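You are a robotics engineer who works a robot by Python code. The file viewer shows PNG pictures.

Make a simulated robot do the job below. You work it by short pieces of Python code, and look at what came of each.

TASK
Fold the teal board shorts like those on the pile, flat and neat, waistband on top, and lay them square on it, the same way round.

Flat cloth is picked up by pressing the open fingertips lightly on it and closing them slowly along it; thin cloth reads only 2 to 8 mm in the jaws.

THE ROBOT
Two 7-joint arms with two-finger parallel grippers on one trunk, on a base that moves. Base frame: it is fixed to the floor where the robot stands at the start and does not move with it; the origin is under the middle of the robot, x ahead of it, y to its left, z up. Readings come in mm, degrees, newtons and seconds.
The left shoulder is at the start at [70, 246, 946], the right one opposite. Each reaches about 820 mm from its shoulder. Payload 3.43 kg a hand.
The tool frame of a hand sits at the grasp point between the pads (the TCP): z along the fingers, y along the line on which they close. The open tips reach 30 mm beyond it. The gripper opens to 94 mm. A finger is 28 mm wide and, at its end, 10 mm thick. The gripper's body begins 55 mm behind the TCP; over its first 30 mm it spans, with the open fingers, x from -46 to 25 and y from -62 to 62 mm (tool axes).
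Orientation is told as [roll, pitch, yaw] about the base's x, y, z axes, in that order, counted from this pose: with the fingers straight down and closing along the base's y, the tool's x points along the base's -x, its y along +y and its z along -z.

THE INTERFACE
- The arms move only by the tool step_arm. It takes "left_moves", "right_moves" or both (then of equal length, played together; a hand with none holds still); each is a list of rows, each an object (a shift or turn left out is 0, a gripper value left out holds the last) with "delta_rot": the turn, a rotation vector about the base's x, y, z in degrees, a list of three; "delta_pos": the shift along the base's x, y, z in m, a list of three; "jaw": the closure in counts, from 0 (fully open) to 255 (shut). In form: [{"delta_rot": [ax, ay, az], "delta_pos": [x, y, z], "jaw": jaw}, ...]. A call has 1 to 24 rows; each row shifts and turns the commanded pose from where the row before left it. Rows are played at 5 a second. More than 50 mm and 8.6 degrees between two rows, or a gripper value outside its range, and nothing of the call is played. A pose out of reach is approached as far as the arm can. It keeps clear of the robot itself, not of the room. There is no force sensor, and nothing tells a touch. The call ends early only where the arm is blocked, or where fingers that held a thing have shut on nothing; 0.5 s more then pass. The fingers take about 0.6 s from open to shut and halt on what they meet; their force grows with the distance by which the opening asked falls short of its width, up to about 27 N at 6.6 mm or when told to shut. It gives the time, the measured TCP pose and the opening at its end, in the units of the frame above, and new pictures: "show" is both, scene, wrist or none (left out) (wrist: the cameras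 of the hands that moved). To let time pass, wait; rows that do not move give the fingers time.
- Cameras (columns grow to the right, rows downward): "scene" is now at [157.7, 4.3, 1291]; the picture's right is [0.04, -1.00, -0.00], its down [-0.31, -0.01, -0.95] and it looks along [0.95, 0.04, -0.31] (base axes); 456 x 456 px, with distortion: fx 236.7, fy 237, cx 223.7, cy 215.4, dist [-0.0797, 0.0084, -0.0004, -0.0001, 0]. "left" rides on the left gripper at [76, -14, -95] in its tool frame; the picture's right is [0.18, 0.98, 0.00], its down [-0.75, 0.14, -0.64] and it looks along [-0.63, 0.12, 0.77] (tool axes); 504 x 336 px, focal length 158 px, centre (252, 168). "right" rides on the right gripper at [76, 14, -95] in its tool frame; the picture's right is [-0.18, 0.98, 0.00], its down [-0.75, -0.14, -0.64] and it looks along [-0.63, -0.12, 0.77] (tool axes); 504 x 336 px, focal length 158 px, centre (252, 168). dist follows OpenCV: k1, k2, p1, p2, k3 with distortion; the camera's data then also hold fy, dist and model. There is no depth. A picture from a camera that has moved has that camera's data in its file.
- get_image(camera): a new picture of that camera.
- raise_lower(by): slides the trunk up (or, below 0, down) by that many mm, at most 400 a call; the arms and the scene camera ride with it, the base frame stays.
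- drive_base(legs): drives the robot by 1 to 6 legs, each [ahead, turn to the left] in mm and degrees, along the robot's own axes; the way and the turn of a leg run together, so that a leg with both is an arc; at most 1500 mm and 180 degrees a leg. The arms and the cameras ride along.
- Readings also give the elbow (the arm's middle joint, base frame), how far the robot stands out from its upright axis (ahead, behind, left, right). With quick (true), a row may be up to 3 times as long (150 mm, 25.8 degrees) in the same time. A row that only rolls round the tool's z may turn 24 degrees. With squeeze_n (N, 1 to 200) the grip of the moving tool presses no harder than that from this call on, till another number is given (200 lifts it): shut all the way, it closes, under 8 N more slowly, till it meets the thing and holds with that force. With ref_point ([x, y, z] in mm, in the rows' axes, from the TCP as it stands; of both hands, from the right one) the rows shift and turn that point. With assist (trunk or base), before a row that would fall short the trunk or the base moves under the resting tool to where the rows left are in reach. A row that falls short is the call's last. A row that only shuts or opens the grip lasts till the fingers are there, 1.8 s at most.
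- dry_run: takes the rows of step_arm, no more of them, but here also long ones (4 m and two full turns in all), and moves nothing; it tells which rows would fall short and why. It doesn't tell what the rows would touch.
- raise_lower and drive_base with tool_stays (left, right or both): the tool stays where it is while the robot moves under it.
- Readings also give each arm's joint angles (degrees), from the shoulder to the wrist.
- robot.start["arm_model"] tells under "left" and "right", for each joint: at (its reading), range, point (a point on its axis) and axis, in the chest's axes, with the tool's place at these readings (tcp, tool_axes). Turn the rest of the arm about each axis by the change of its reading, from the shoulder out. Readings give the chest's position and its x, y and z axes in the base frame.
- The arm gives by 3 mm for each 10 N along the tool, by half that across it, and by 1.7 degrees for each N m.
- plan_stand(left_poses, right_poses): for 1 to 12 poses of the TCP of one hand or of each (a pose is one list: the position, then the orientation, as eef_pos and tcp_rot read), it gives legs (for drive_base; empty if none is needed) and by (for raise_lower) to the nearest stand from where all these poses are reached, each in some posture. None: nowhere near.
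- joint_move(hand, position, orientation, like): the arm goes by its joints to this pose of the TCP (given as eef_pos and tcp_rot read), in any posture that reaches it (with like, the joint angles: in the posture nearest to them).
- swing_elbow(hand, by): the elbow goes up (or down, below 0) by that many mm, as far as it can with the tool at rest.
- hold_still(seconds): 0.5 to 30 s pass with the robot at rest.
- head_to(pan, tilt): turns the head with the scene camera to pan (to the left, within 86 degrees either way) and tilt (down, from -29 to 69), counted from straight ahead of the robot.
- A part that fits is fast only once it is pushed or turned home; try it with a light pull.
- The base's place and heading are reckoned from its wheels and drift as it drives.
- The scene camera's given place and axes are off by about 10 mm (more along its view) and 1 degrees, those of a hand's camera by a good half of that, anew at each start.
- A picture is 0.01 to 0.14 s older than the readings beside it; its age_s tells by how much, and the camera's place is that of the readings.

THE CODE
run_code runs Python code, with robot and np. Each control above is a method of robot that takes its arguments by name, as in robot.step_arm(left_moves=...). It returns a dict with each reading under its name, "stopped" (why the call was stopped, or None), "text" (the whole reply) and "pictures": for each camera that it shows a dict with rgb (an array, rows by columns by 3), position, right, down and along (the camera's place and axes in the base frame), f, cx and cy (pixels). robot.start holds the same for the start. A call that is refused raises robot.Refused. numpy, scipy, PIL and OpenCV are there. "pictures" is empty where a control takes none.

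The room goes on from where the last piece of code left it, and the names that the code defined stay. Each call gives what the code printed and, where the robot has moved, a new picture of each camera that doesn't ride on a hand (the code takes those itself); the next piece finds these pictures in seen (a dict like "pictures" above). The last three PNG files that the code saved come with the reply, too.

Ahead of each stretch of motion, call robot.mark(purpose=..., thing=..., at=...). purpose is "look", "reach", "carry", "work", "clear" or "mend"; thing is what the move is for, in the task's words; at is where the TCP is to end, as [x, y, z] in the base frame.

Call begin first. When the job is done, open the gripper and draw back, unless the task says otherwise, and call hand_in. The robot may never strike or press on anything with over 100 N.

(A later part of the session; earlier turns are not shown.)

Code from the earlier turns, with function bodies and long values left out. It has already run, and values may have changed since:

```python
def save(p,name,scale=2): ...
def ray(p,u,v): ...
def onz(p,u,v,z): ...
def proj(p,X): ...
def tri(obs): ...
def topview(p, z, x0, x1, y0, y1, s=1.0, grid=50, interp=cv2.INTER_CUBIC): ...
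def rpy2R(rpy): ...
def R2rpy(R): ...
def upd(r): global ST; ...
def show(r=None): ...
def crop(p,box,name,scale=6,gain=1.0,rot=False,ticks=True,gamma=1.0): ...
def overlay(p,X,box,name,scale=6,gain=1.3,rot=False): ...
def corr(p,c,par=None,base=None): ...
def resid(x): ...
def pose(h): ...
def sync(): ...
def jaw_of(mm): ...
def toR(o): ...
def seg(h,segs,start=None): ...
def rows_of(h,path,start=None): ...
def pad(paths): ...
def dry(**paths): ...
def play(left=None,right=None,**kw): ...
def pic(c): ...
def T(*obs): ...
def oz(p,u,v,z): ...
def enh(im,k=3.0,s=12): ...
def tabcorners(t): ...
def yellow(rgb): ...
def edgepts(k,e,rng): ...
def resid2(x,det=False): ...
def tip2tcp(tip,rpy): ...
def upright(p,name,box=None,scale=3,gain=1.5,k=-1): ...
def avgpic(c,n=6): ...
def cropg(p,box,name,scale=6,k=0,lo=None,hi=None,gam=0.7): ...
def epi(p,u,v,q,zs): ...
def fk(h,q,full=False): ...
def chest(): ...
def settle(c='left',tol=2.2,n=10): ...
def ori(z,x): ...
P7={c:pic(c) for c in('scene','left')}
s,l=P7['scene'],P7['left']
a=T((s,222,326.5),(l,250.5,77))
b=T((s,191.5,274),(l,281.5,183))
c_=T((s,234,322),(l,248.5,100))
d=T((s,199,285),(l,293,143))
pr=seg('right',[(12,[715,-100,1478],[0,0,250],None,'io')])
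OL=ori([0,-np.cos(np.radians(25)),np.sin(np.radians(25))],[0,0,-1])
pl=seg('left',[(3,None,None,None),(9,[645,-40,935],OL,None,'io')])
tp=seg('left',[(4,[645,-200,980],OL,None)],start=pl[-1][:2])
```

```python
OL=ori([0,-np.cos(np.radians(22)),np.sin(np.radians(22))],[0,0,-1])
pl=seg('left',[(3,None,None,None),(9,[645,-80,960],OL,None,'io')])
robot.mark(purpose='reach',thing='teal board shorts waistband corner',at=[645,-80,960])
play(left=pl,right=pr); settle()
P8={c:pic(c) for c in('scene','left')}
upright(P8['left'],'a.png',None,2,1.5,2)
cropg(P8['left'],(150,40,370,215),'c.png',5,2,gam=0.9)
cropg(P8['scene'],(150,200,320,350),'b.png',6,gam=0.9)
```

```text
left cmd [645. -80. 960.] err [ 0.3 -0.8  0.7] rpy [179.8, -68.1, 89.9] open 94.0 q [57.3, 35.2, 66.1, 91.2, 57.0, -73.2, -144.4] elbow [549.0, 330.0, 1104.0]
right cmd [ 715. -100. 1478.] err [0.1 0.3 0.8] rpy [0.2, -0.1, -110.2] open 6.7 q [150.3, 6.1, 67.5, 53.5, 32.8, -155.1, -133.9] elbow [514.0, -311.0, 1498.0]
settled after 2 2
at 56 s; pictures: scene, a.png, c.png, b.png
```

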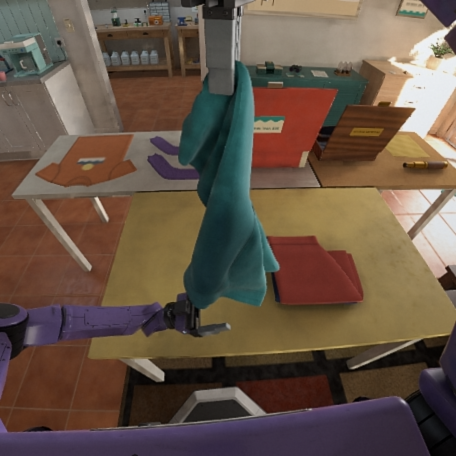

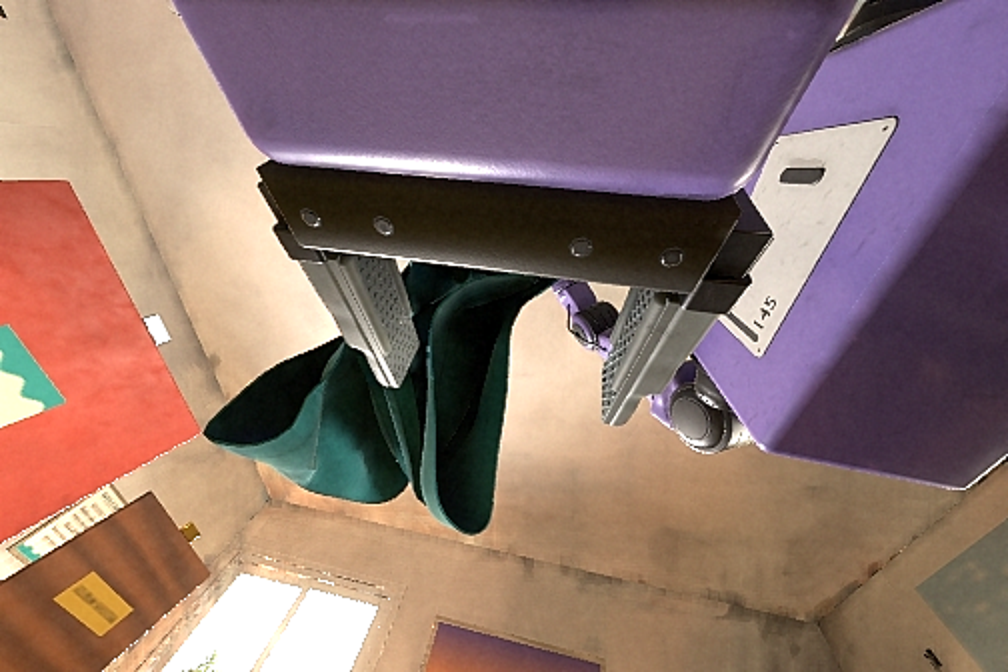

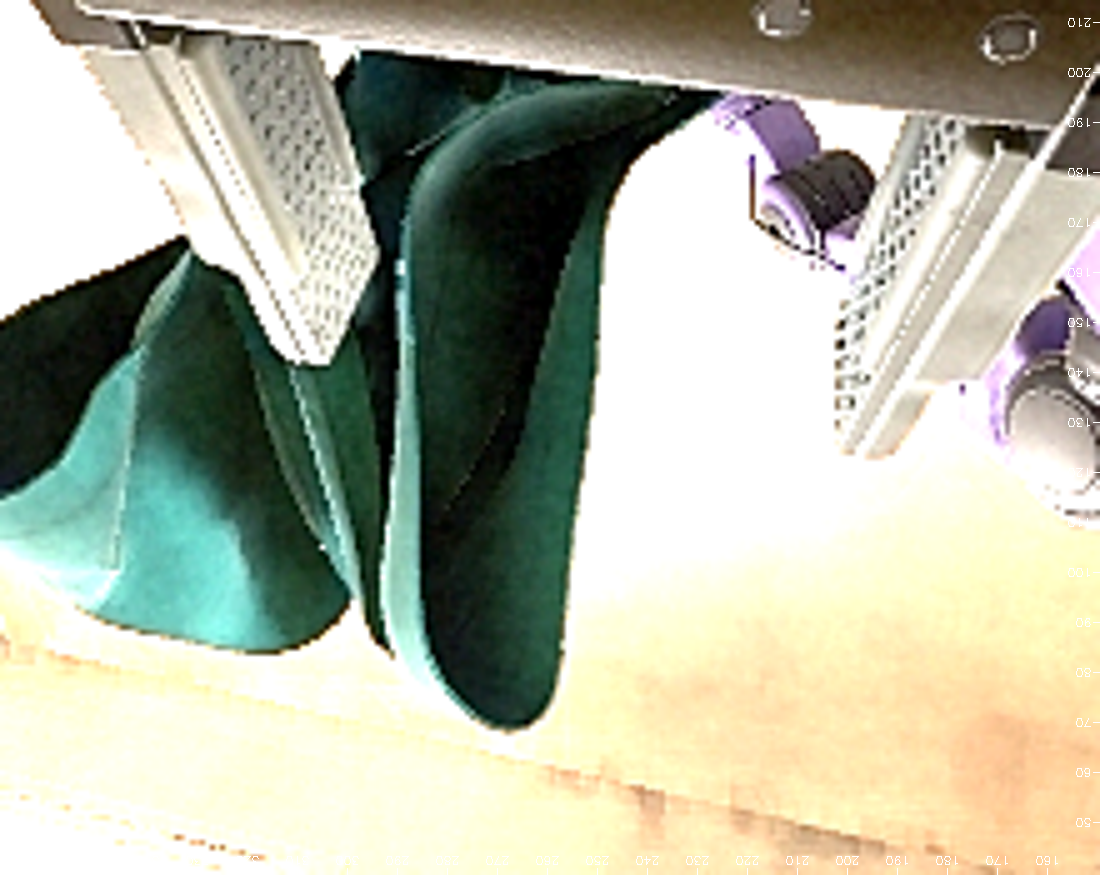

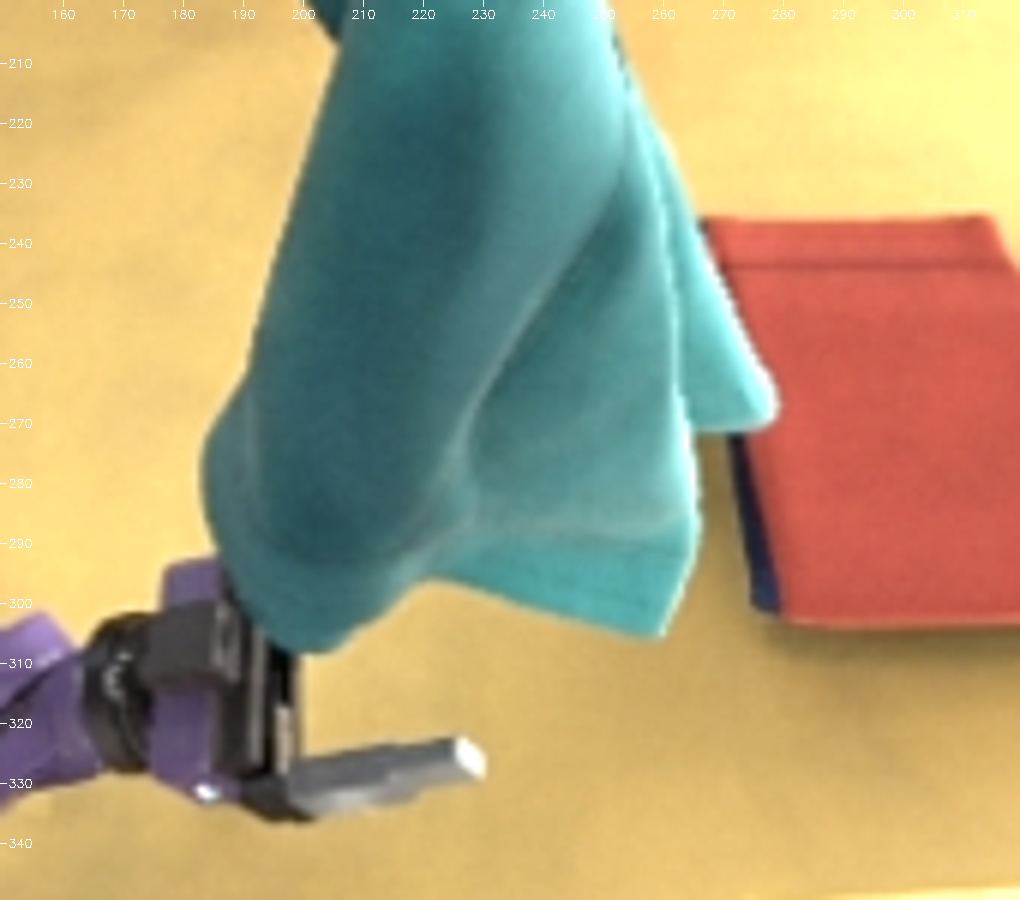

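```python
s,l=P8['scene'],P8['left']
a=T((s,259.5,305),(l,267,68.5));print('corner',a)
e=T((s,222,296),(l,248,172));print('near edge',e)
for u,v in((250,303.5),(240,301),(230,298)):
    print(u,v);
    best=None
    for ul,vl in [(260,72),(257,82),(256,92),(255,102),(254,112),(252,122),(251,132),(250,142),(249,152),(248.5,162),(248,172)]:
        t=T((s,u,v),(l,ul,vl))
        if best is None or t[1][0]<best[0][1][0]: best=(t,ul,vl)
    print(best)
print('stitch end');epi(s,265,290,l,[1020,1000,980,960])
```

```text
corner (array([ 646.6, -194.5,  945.8]), [3.4, 3.4])
near edge (array([ 647. ,  -97.4, 1008.4]), [0.2, 0.2])
250 303.5
((array([ 642.5, -169.1,  959.8]), [0.9, 0.9]), 256, 92)
240 301
((array([ 643.5, -142.6,  977.6]), [1.1, 1.1]), 252, 122)
230 298
((array([ 645.1, -116.9,  997.6]), [0.6, 0.6]), 249, 152)
stitch end
[ 651.  -200.1 1020. ] [255.3 115.1]
[ 659.7 -204.6 1000. ] [264.3 103.4]
[ 668.5 -209.   980. ] [274.5  90.1]
[ 677.2 -213.5  960. ] [286.3  74.9]
at 56 s; pictures: none, as the robot has not moved
```

```python
pl=seg('left',[(6,[654,-177,964],OL,jaw_of(62),'io'),(4,None,None,255),(1,None,None,255)])
robot.mark(purpose='reach',thing='teal board shorts waistband corner',at=[654,-177,964])
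play(left=pl)
P9={c:pic(c) for c in('scene','left')}
cropg(P9['left'],(150,40,370,215),'c.png',5,2,gam=0.9)
cropg(P9['scene'],(150,200,320,350),'b.png',6,gam=0.9)
```

```text
left cmd [ 654. -177.  964.] err [ 0.2 -0.4  0.3] rpy [179.8, -68.3, 90.4] open 7.4 q [54.7, 20.6, 70.3, 83.0, 58.6, -64.5, -149.4] elbow [568.0, 262.0, 1080.0]
at 65 s; pictures: scene, c.png, b.png
```

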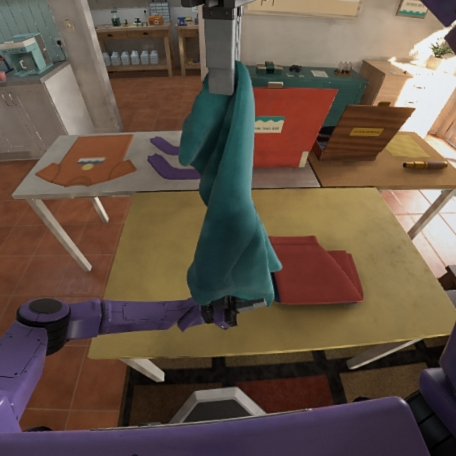

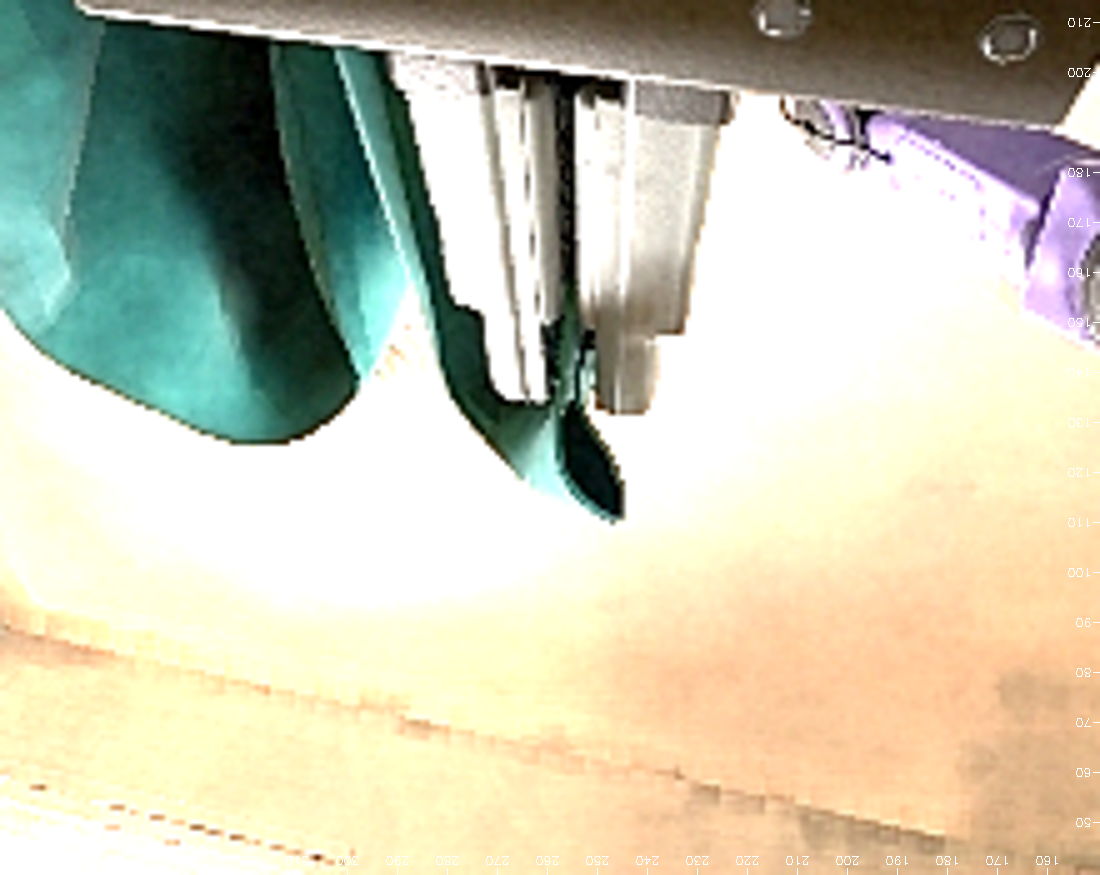

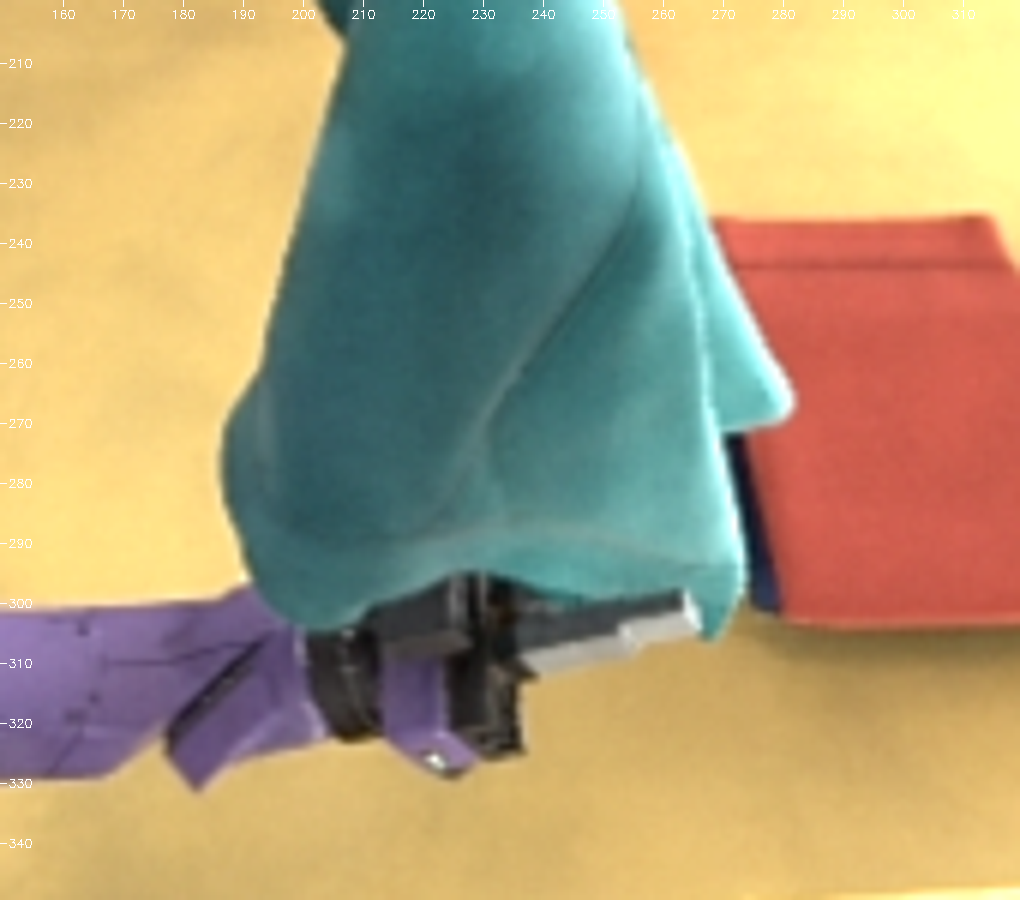

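```python
pl=seg('left',[(7,[675,-90,1080],ori([0,-1,-0.45],[0,0,-1]),None,'i'),(11,[730,10,1380],[0,-15,-90],None,'o')])
pr=seg('right',[(7,[720,-170,1340],[0,0,230],None,'i'),(11,[740,-250,1170],[0,0,170],None,'o')])
print([int(np.linalg.norm(a[0]-b[0])) for a,b in zip(pl,pr)])
dry(left=pl,right=pr)
```

```text
[500, 471, 436, 397, 355, 314, 275, 232, 197, 175, 170, 181, 203, 230, 259, 287, 312, 334]
left 18 max step 37.4 8.4
right 18 max step 28.3 7.0
every row is in reach
at 65 s; pictures: scene
```

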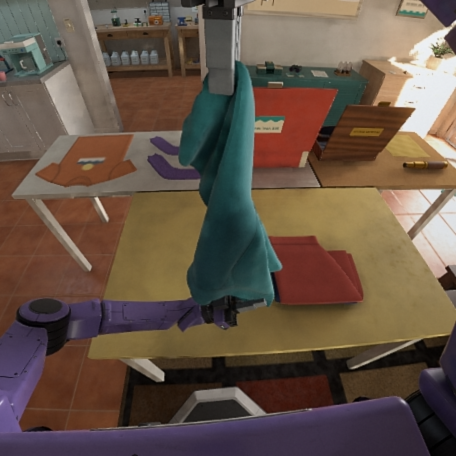

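```python
pl=seg('left',[(7,[680,-20,1070],ori([0,-1,-0.45],[0,0,-1]),None,'i'),(6,[710,70,1250],[0,-35,-90],None),(7,[730,50,1400],[0,-15,-90],None,'o')])
pr=seg('right',[(7,[725,-260,1370],[0,0,225],None,'i'),(6,[740,-310,1230],[0,0,190],None),(7,[740,-220,1100],[0,0,150],None,'o')])
print([int(np.linalg.norm(a[0]-b[0])) for a,b in zip(pl,pr)])
r=dry(left=pl,right=pr)
if 'every row' in r['text']:
    robot.mark(purpose='work',thing='teal board shorts',at=[730,50,1400])
    play(left=pl,right=pr)
    P10={c:pic(c) for c in('scene','left')}
    save(P10['scene'],'a.png'); save(P10['left'],'b.png')
```

```text
[502, 476, 449, 422, 400, 387, 386, 363, 348, 342, 346, 359, 381, 367, 361, 363, 370, 381, 393, 403]
left 20 max step 34.9 8.4
right 20 max step 35.3 7.3
every row is in reach
left cmd [ 730.   50. 1400.] err [ 1.  -0.9  0.2] rpy [-0.1, -14.8, -90.1] open 7.4 q [160.4, 22.7, 45.5, 81.7, 17.3, -109.4, -18.4] elbow [456.0, 275.0, 1503.0]
right cmd [ 740. -220. 1100.] err [-0.8  0.1  1. ] rpy [0.2, -0.2, 150.0] open 6.7 q [134.4, 38.4, 45.9, 113.7, -39.6, -79.5, -69.8] elbow [550.0, -471.0, 1404.0]
at 71 s; pictures: scene, a.png, b.png
```

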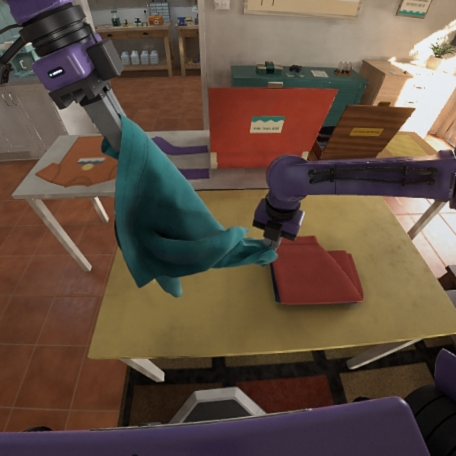

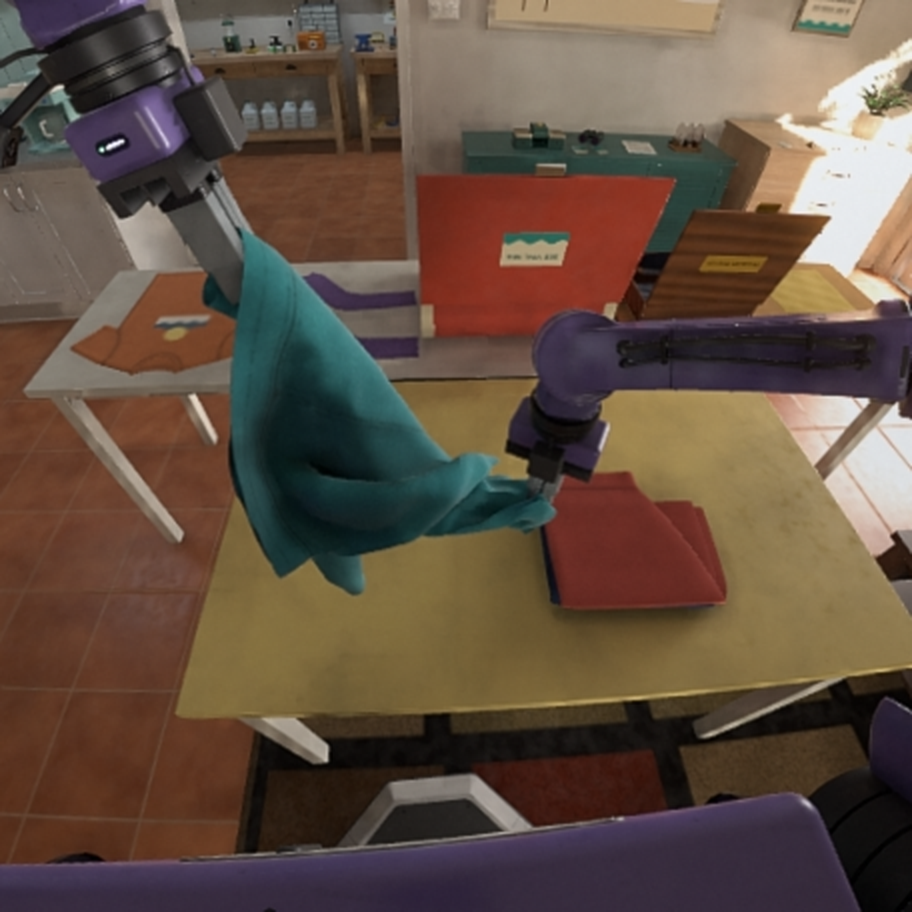

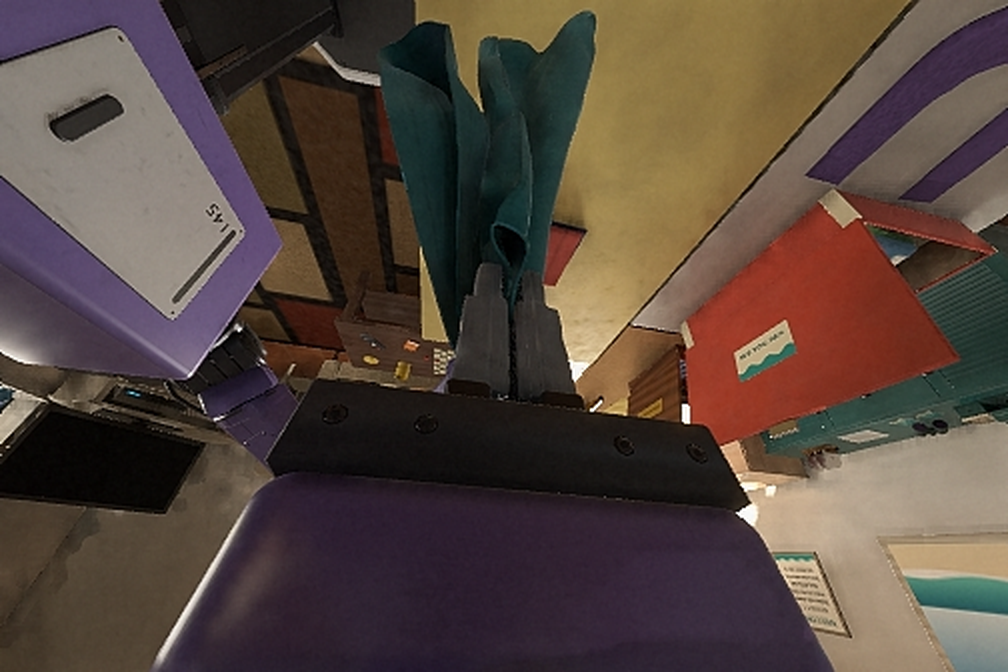

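```python
pr=seg('right',[(3,[740,-170,1060],[0,-8,140],jaw_of(25),'i'),(2,[735,-175,1065],[0,-12,128],0),(10,[660,-260,1090],[0,-65,95],0,'o')])
r=dry(right=pr)
if 'every row' in r['text']:
    robot.mark(purpose='clear',thing='teal board shorts leg hem',at=[660,-260,1090])
    play(right=pr); settle()
    P11={c:pic(c) for c in('scene','left','right')}
    cropg(P11['scene'],(80,100,260,350),'a.png',4); save(P11['left'],'b.png'); upright(P11['right'],'c.png',None,2,1.3,2)
```

```text
right 15 max step 26.7 7.9
every row is in reach
right cmd [ 660. -260. 1090.] err [-0.8  0.7  0.7] rpy [-0.4, -64.9, 95.4] open 93.6 q [125.3, 90.4, 39.5, 124.4, -13.1, -66.0, -70.5] elbow [395.0, -601.0, 1243.0]
settled after 4 0
at 79 s; pictures: scene, a.png, b.png, c.png
```

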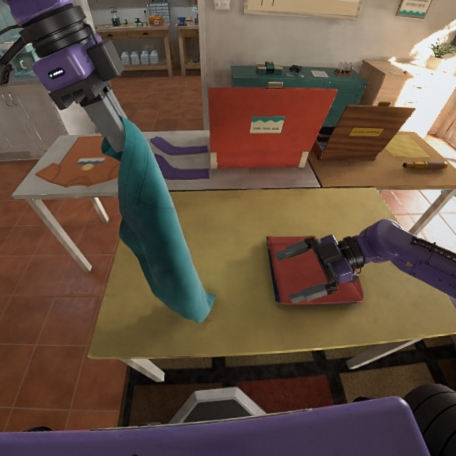

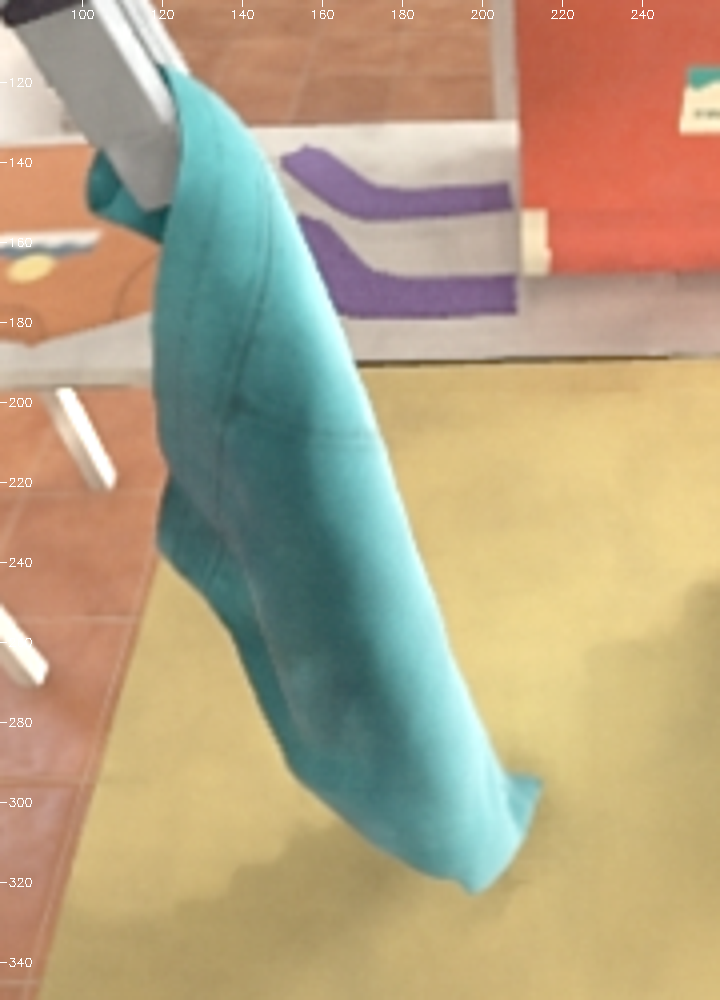

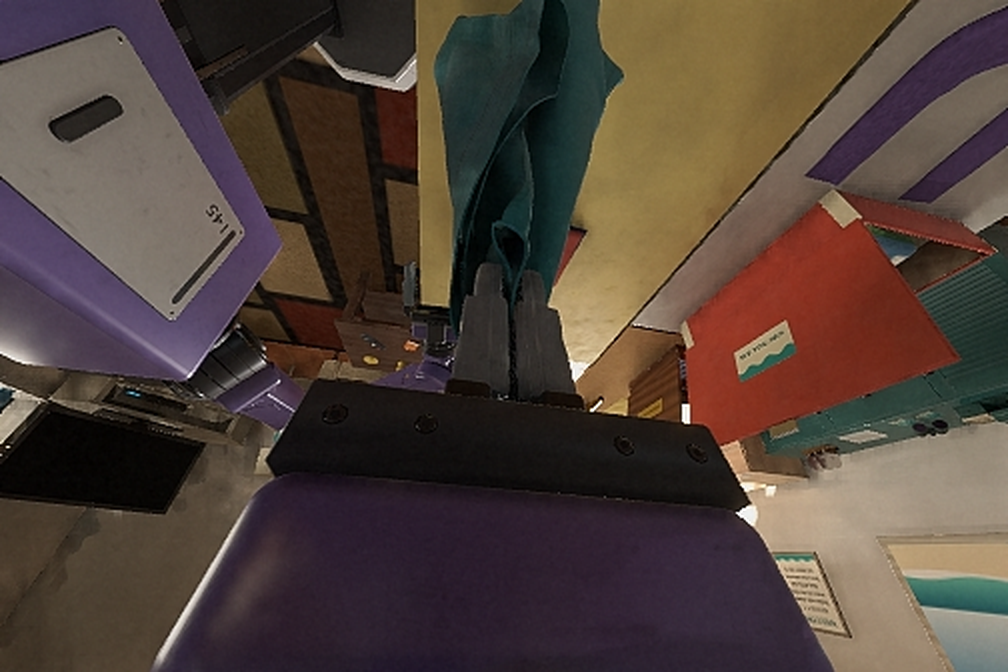

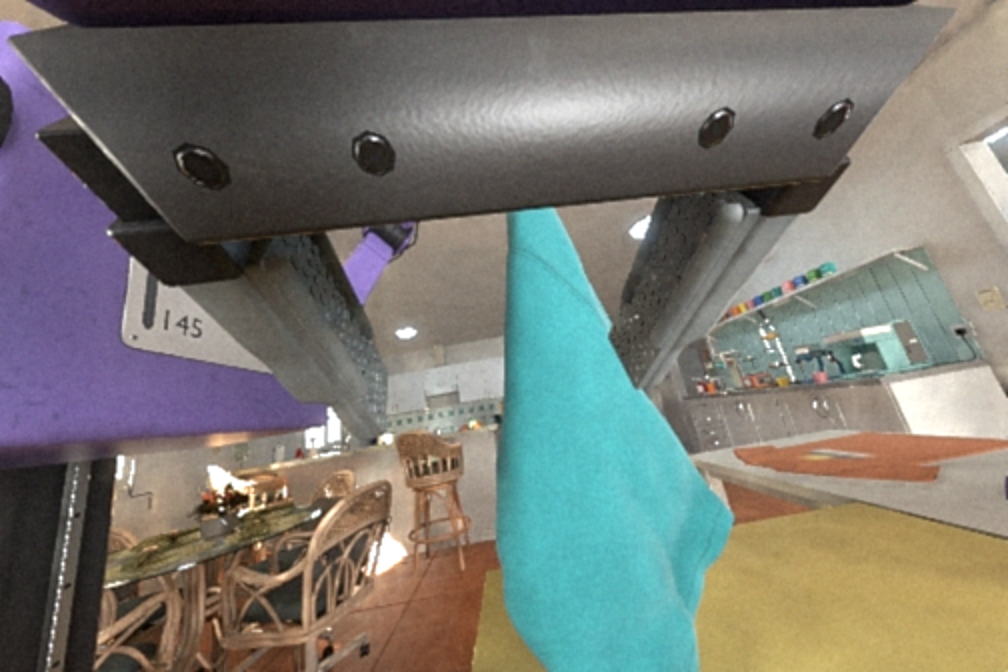

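```python
pl=seg('left',[(3,[745,35,1435],[0,-8,-78],None,'i'),(19,[760,20,1445],[0,0,60],None)])
r=dry(left=pl)
if 'every row' in r['text']:
    robot.mark(purpose='work',thing='teal board shorts',at=[760,20,1445])
    play(left=pl); settle('right')
    P12={c:pic(c) for c in('scene','left','right')}
    cropg(P12['scene'],(110,80,300,350),'a.png',4); save(P12['left'],'b.png'); upright(P12['right'],'c.png',None,2,1.2,2)
```

```text
left 22 max step 17.1 7.3
every row is in reach
left cmd [ 760.   20. 1445.] err [ 0.9 -1.3  0.3] rpy [-0.2, 0.4, 60.0] open 7.4 q [162.0, -10.7, 15.8, 54.0, 55.1, -133.7, 127.9] elbow [463.0, 121.0, 1512.0]
settled after 3 0
at 87 s; pictures: scene, a.png, b.png, c.png
```

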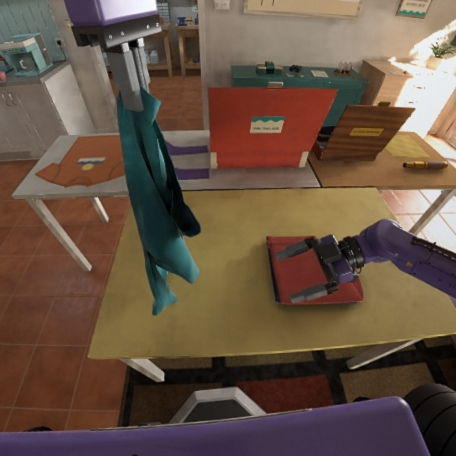

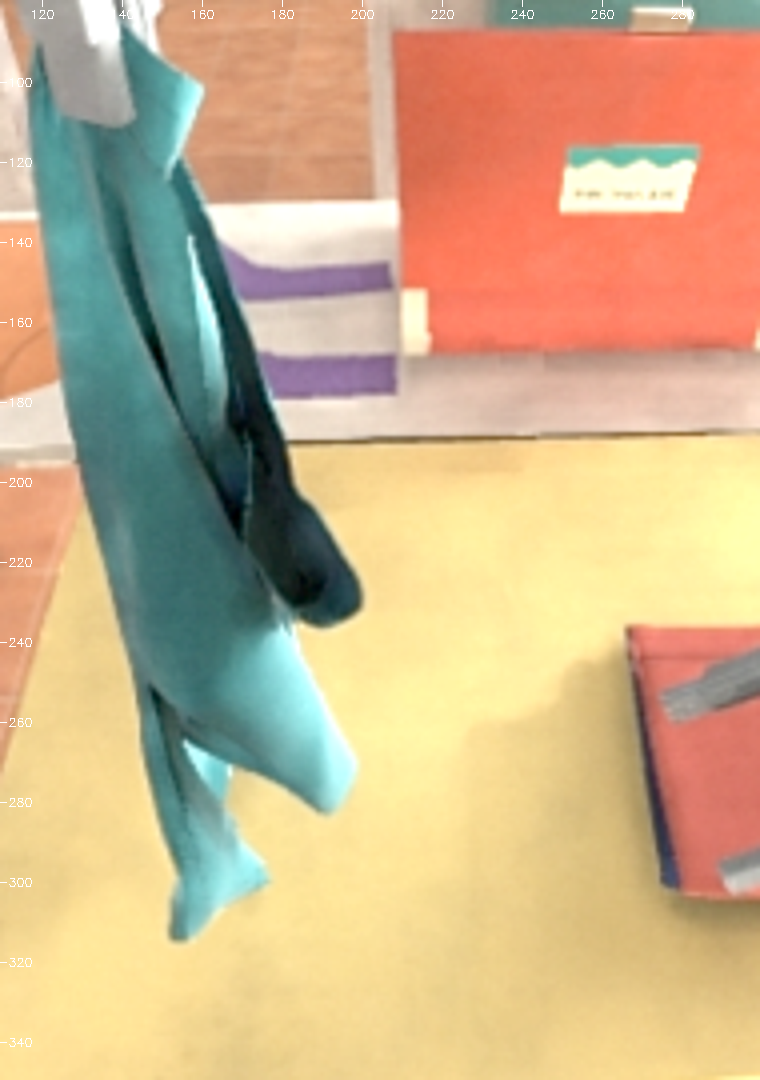

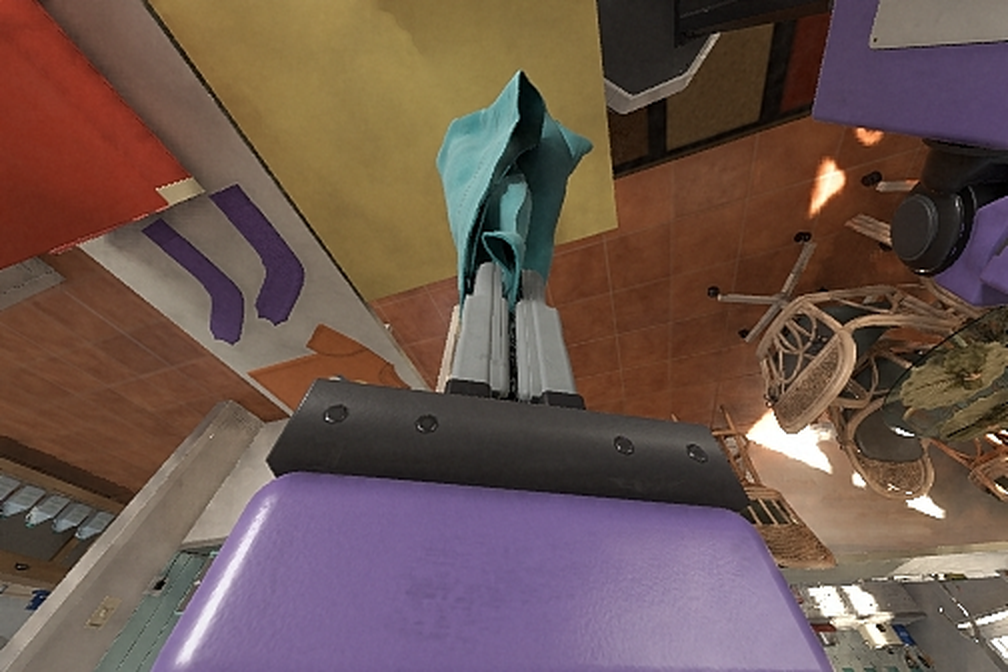

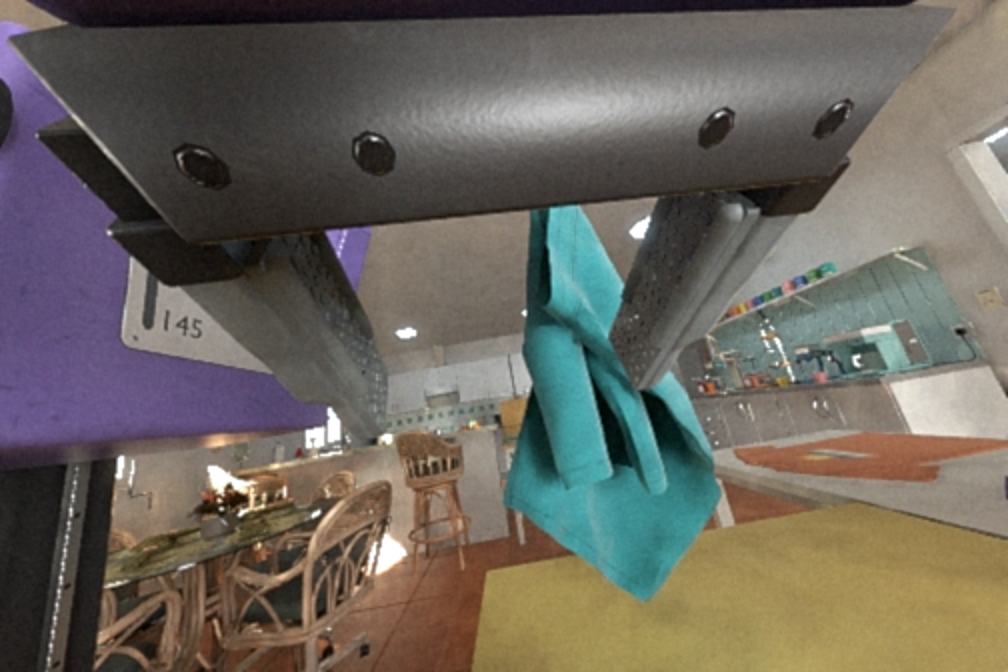

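```python
s,l,rr=P12['scene'],P12['left'],P12['right']
print(T((s,198,231),(l,260,35)))
X=T((s,198,231),(l,260,35))[0];print(proj(rr,X)-.5)
cropg(s,(140,150,225,290),'a.png',8,gam=0.6)
cropg(l,(210,25,305,140),'b.png',9,gam=0.8)
cropg(rr,(130,30,260,240),'c.png',5,2,gam=1)
```

```text
(array([ 719.9,  -53. , 1170.8]), [1.7, 1.7])
[[226.8 186.7]]
at 87 s; pictures: a.png, b.png, c.png
```

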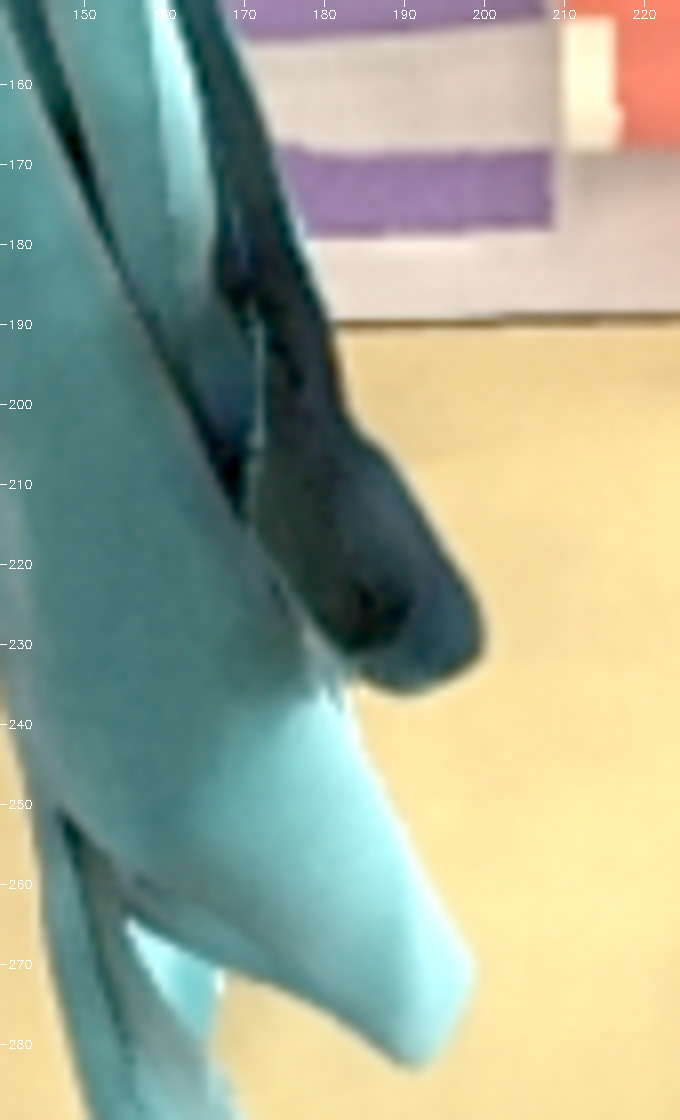

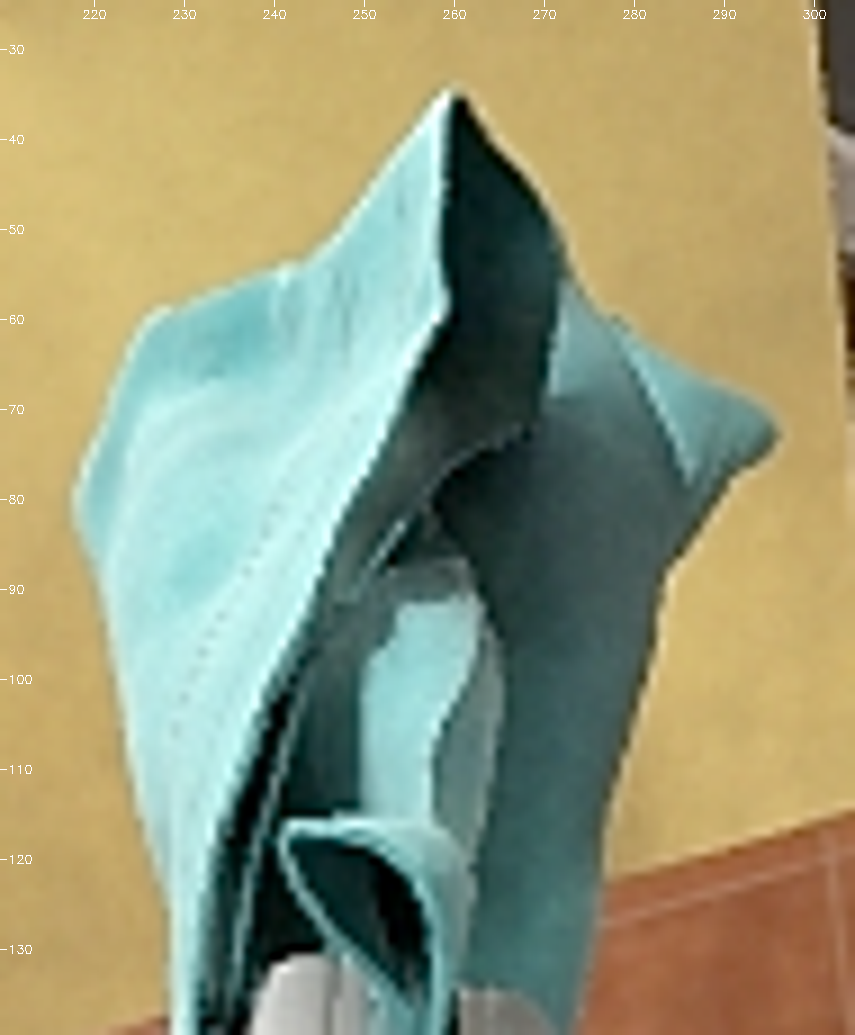

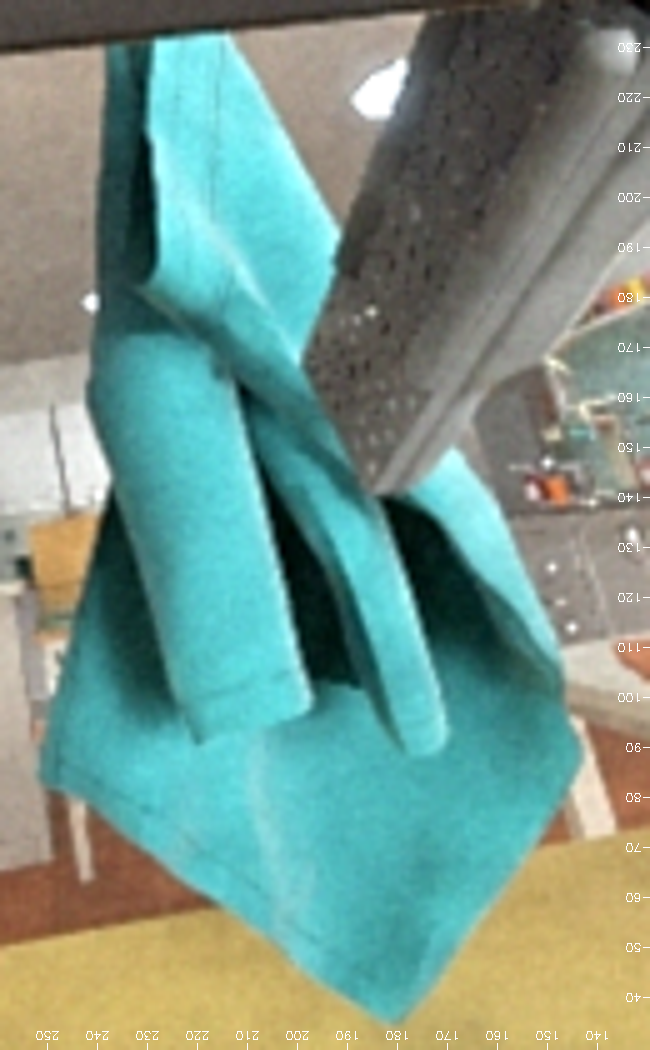

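```python
def match(pa,pts,pb,curve):
    curve=np.array(curve,float); t=np.linspace(0,len(curve)-1,120); cv=np.stack([np.interp(t,np.arange(len(curve)),curve[:,k]) for k in(0,1)],1)
    out=[]
    for u,v in pts:
        rs=[T((pa,u,v),(pb,a,b)) for a,b in cv]; i=int(np.argmin([r[1][0] for r in rs])); print((u,v),cv[i],rs[i]); out.append(rs[i][0])
    return out
print('far layer')
match(l,[(259.5,37),(259,47),(259,58),(254,70),(246,90)],rr,[(231,183),(228,187),(228,197),(230,211),(229,232)])
print('far layer by scene')
match(s,[(200,230),(196,219),(188,207),(183,202),(180,188),(173,168)],l,[(260,35),(259,47),(259,58),(254,70),(246,90),(238,105),(231,125)])
print('near layer by scene')
match(s,[(196,234.5),(189,236),(183,232),(176,223),(170.5,214),(172,200),(171.5,189)],l,[(260,35),(266,43),(271,52),(271.5,60),(270,72),(262,76),(255,82),(249,90)])
print('seam')
match(l,[(253,43),(244,53),(227,59)],rr,[(232,181),(222,175),(212,168),(203,160),(190,140),(178,90)])
```

```text
far layer
(259.5, 37) [228.4 200.1] (array([ 722.7,  -52.6, 1200.6]), [0.0, 0.0])
(259, 47) [229.9 212.9] (array([ 728.1,  -41.9, 1236.2]), [0.0, 0.0])
(259, 58) [229.8 215.1] (array([ 732.4,  -29.5, 1248.1]), [0.0, 0.0])
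(254, 70) [229.1 229.2] (array([ 743.3,  -22.4, 1289. ]), [0.0, 0.0])
(246, 90) [229. 232.] (array([ 755.4,   -5. , 1309.9]), [5.2, 5.2])
far layer by scene
(200, 230) [260.  35.] (array([ 720.2,  -55.1, 1173.2]), [0.4, 0.4])
(196, 219) [259.6  39.2] (array([ 723.5,  -49.8, 1204.1]), [0.1, 0.1])
(188, 207) [259.  51.] (array([ 729.6,  -36.8, 1232.3]), [0.1, 0.1])
(183, 202) [258.7  58.8] (array([ 733.2,  -28.2, 1242.4]), [0.0, 0.0])
(180, 188) [256.4  64.3] (array([ 738.4,  -26. , 1272.5]), [0.1, 0.1])
(173, 168) [251.   77.6] (array([ 749.1,  -18.1, 1308.7]), [0.2, 0.2])
near layer by scene
(196, 234.5) [263.2  39.2] (array([ 716. ,  -46.8, 1164.2]), [0.1, 0.1])
(189, 236) [268.4  47.2] (array([ 710.2,  -32.7, 1167.7]), [0.2, 0.2])
(183, 232) [271.1  53.9] (array([ 708.9,  -22.5, 1183.2]), [0.1, 0.1])
(176, 223) [271.1  62.8] (array([ 713.8,  -11.7, 1205.8]), [0.1, 0.1])
(170.5, 214) [270.2  70.6] (array([ 719.4,   -3.8, 1225.8]), [0.2, 0.2])
(172, 200) [270.4  69.2] (array([ 720.3,  -11.6, 1261.1]), [0.1, 0.1])
(171.5, 189) [270.3  69.9] (array([ 721.8,  -14.5, 1285.5]), [0.1, 0.1])
seam
(253, 43) [216.  170.8] (array([ 735.8,  -47.3, 1135.5]), [0.1, 0.1])
(244, 53) [202.7 159.5] (array([ 760.5,  -36.7, 1109.5]), [0.1, 0.1])
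(227, 59) [190.1 140.2] (array([ 793.3,  -32.2, 1068.9]), [14.9, 14.9])
at 87 s; pictures: none, as the robot has not moved
```

```python
def hd(h,t): return np.array([np.cos(np.radians(h))*np.cos(np.radians(t)),np.sin(np.radians(h))*np.cos(np.radians(t)),-np.sin(np.radians(t))])
f=hd(42,8); OR=ori(f,[0,0,-1])
pl=seg('left',[(7,[760,20,1445],[0,0,92],None,'io')])
pre=np.array([760,-58,1183])-f*100
pr=seg('right',[(13,pre,OR,jaw_of(70),'io')])
dry(left=pl,right=pr+seg('right',[(4,pre+f*105,None,None)],start=pr[-1][:2]))
```

```text
left 17 max step 0.0 5.8
right 17 max step 26.3 5.5
right hand would fall short: row 7, 8, 9, 10, 11, 12, 13 (row 7: joint 4 at its end (1 is at the shoulder); short by 7.0 mm and 2.0 degrees; another posture of the arm reaches the last pose; with assist the robot looks for a place from which the rows are in reach)
at 87 s; pictures: scene
```

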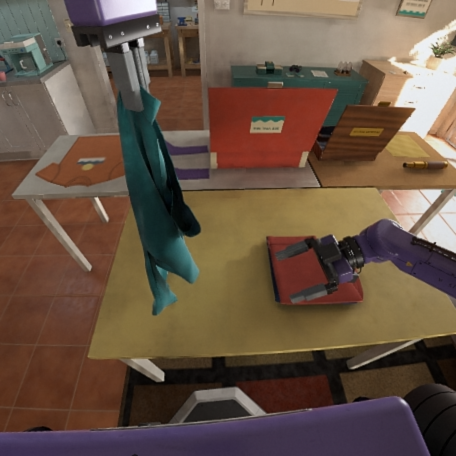

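```python
f=hd(45,8); OR=ori(f,[0,0,-1])
pl=seg('left',[(9,[795,70,1442],[0,0,92],None,'io')])
pre=np.array([795,-8,1180])-f*95
pr=seg('right',[(12,pre,OR,jaw_of(70),'io')])
r=dry(left=pl,right=pr+seg('right',[(4,pre+f*105,None,None)],start=pr[-1][:2]))
if 'every row' in r['text']:
    robot.mark(purpose='reach',thing='teal board shorts second waistband corner',at=[float(v) for v in pre])
    play(left=pl,right=pr); settle('right')
    P13={c:pic(c) for c in('scene','left','right')}
    s,l,rr=P13['scene'],P13['left'],P13['right']
    cropg(s,(110,130,220,270),'a.png',7,gam=0.6)
    cropg(l,(210,20,310,140),'b.png',8,gam=0.8)
    cropg(rr,(170,60,330,240),'c.png',5,2,gam=1)
```

```text
left 16 max step 8.7 4.6
right 16 max step 26.3 5.6
every row is in reach
left cmd [ 795.   70. 1442.] err [ 1.  -0.6  0.3] rpy [-0.2, 0.2, 91.9] open 7.4 q [156.1, -9.8, 7.1, 47.3, 58.0, -136.8, 154.4] elbow [491.0, 131.0, 1499.0]
right cmd [ 728.5  -74.5 1193.2] err [-0.5  0.4  0.4] rpy [-0.6, -82.0, 45.5] open 71.8 q [126.8, 47.4, 48.2, 142.7, -25.4, 50.8, -73.0] elbow [547.0, -505.0, 1362.0]
settled after 1 0
at 91 s; pictures: scene, a.png, b.png, c.png
```

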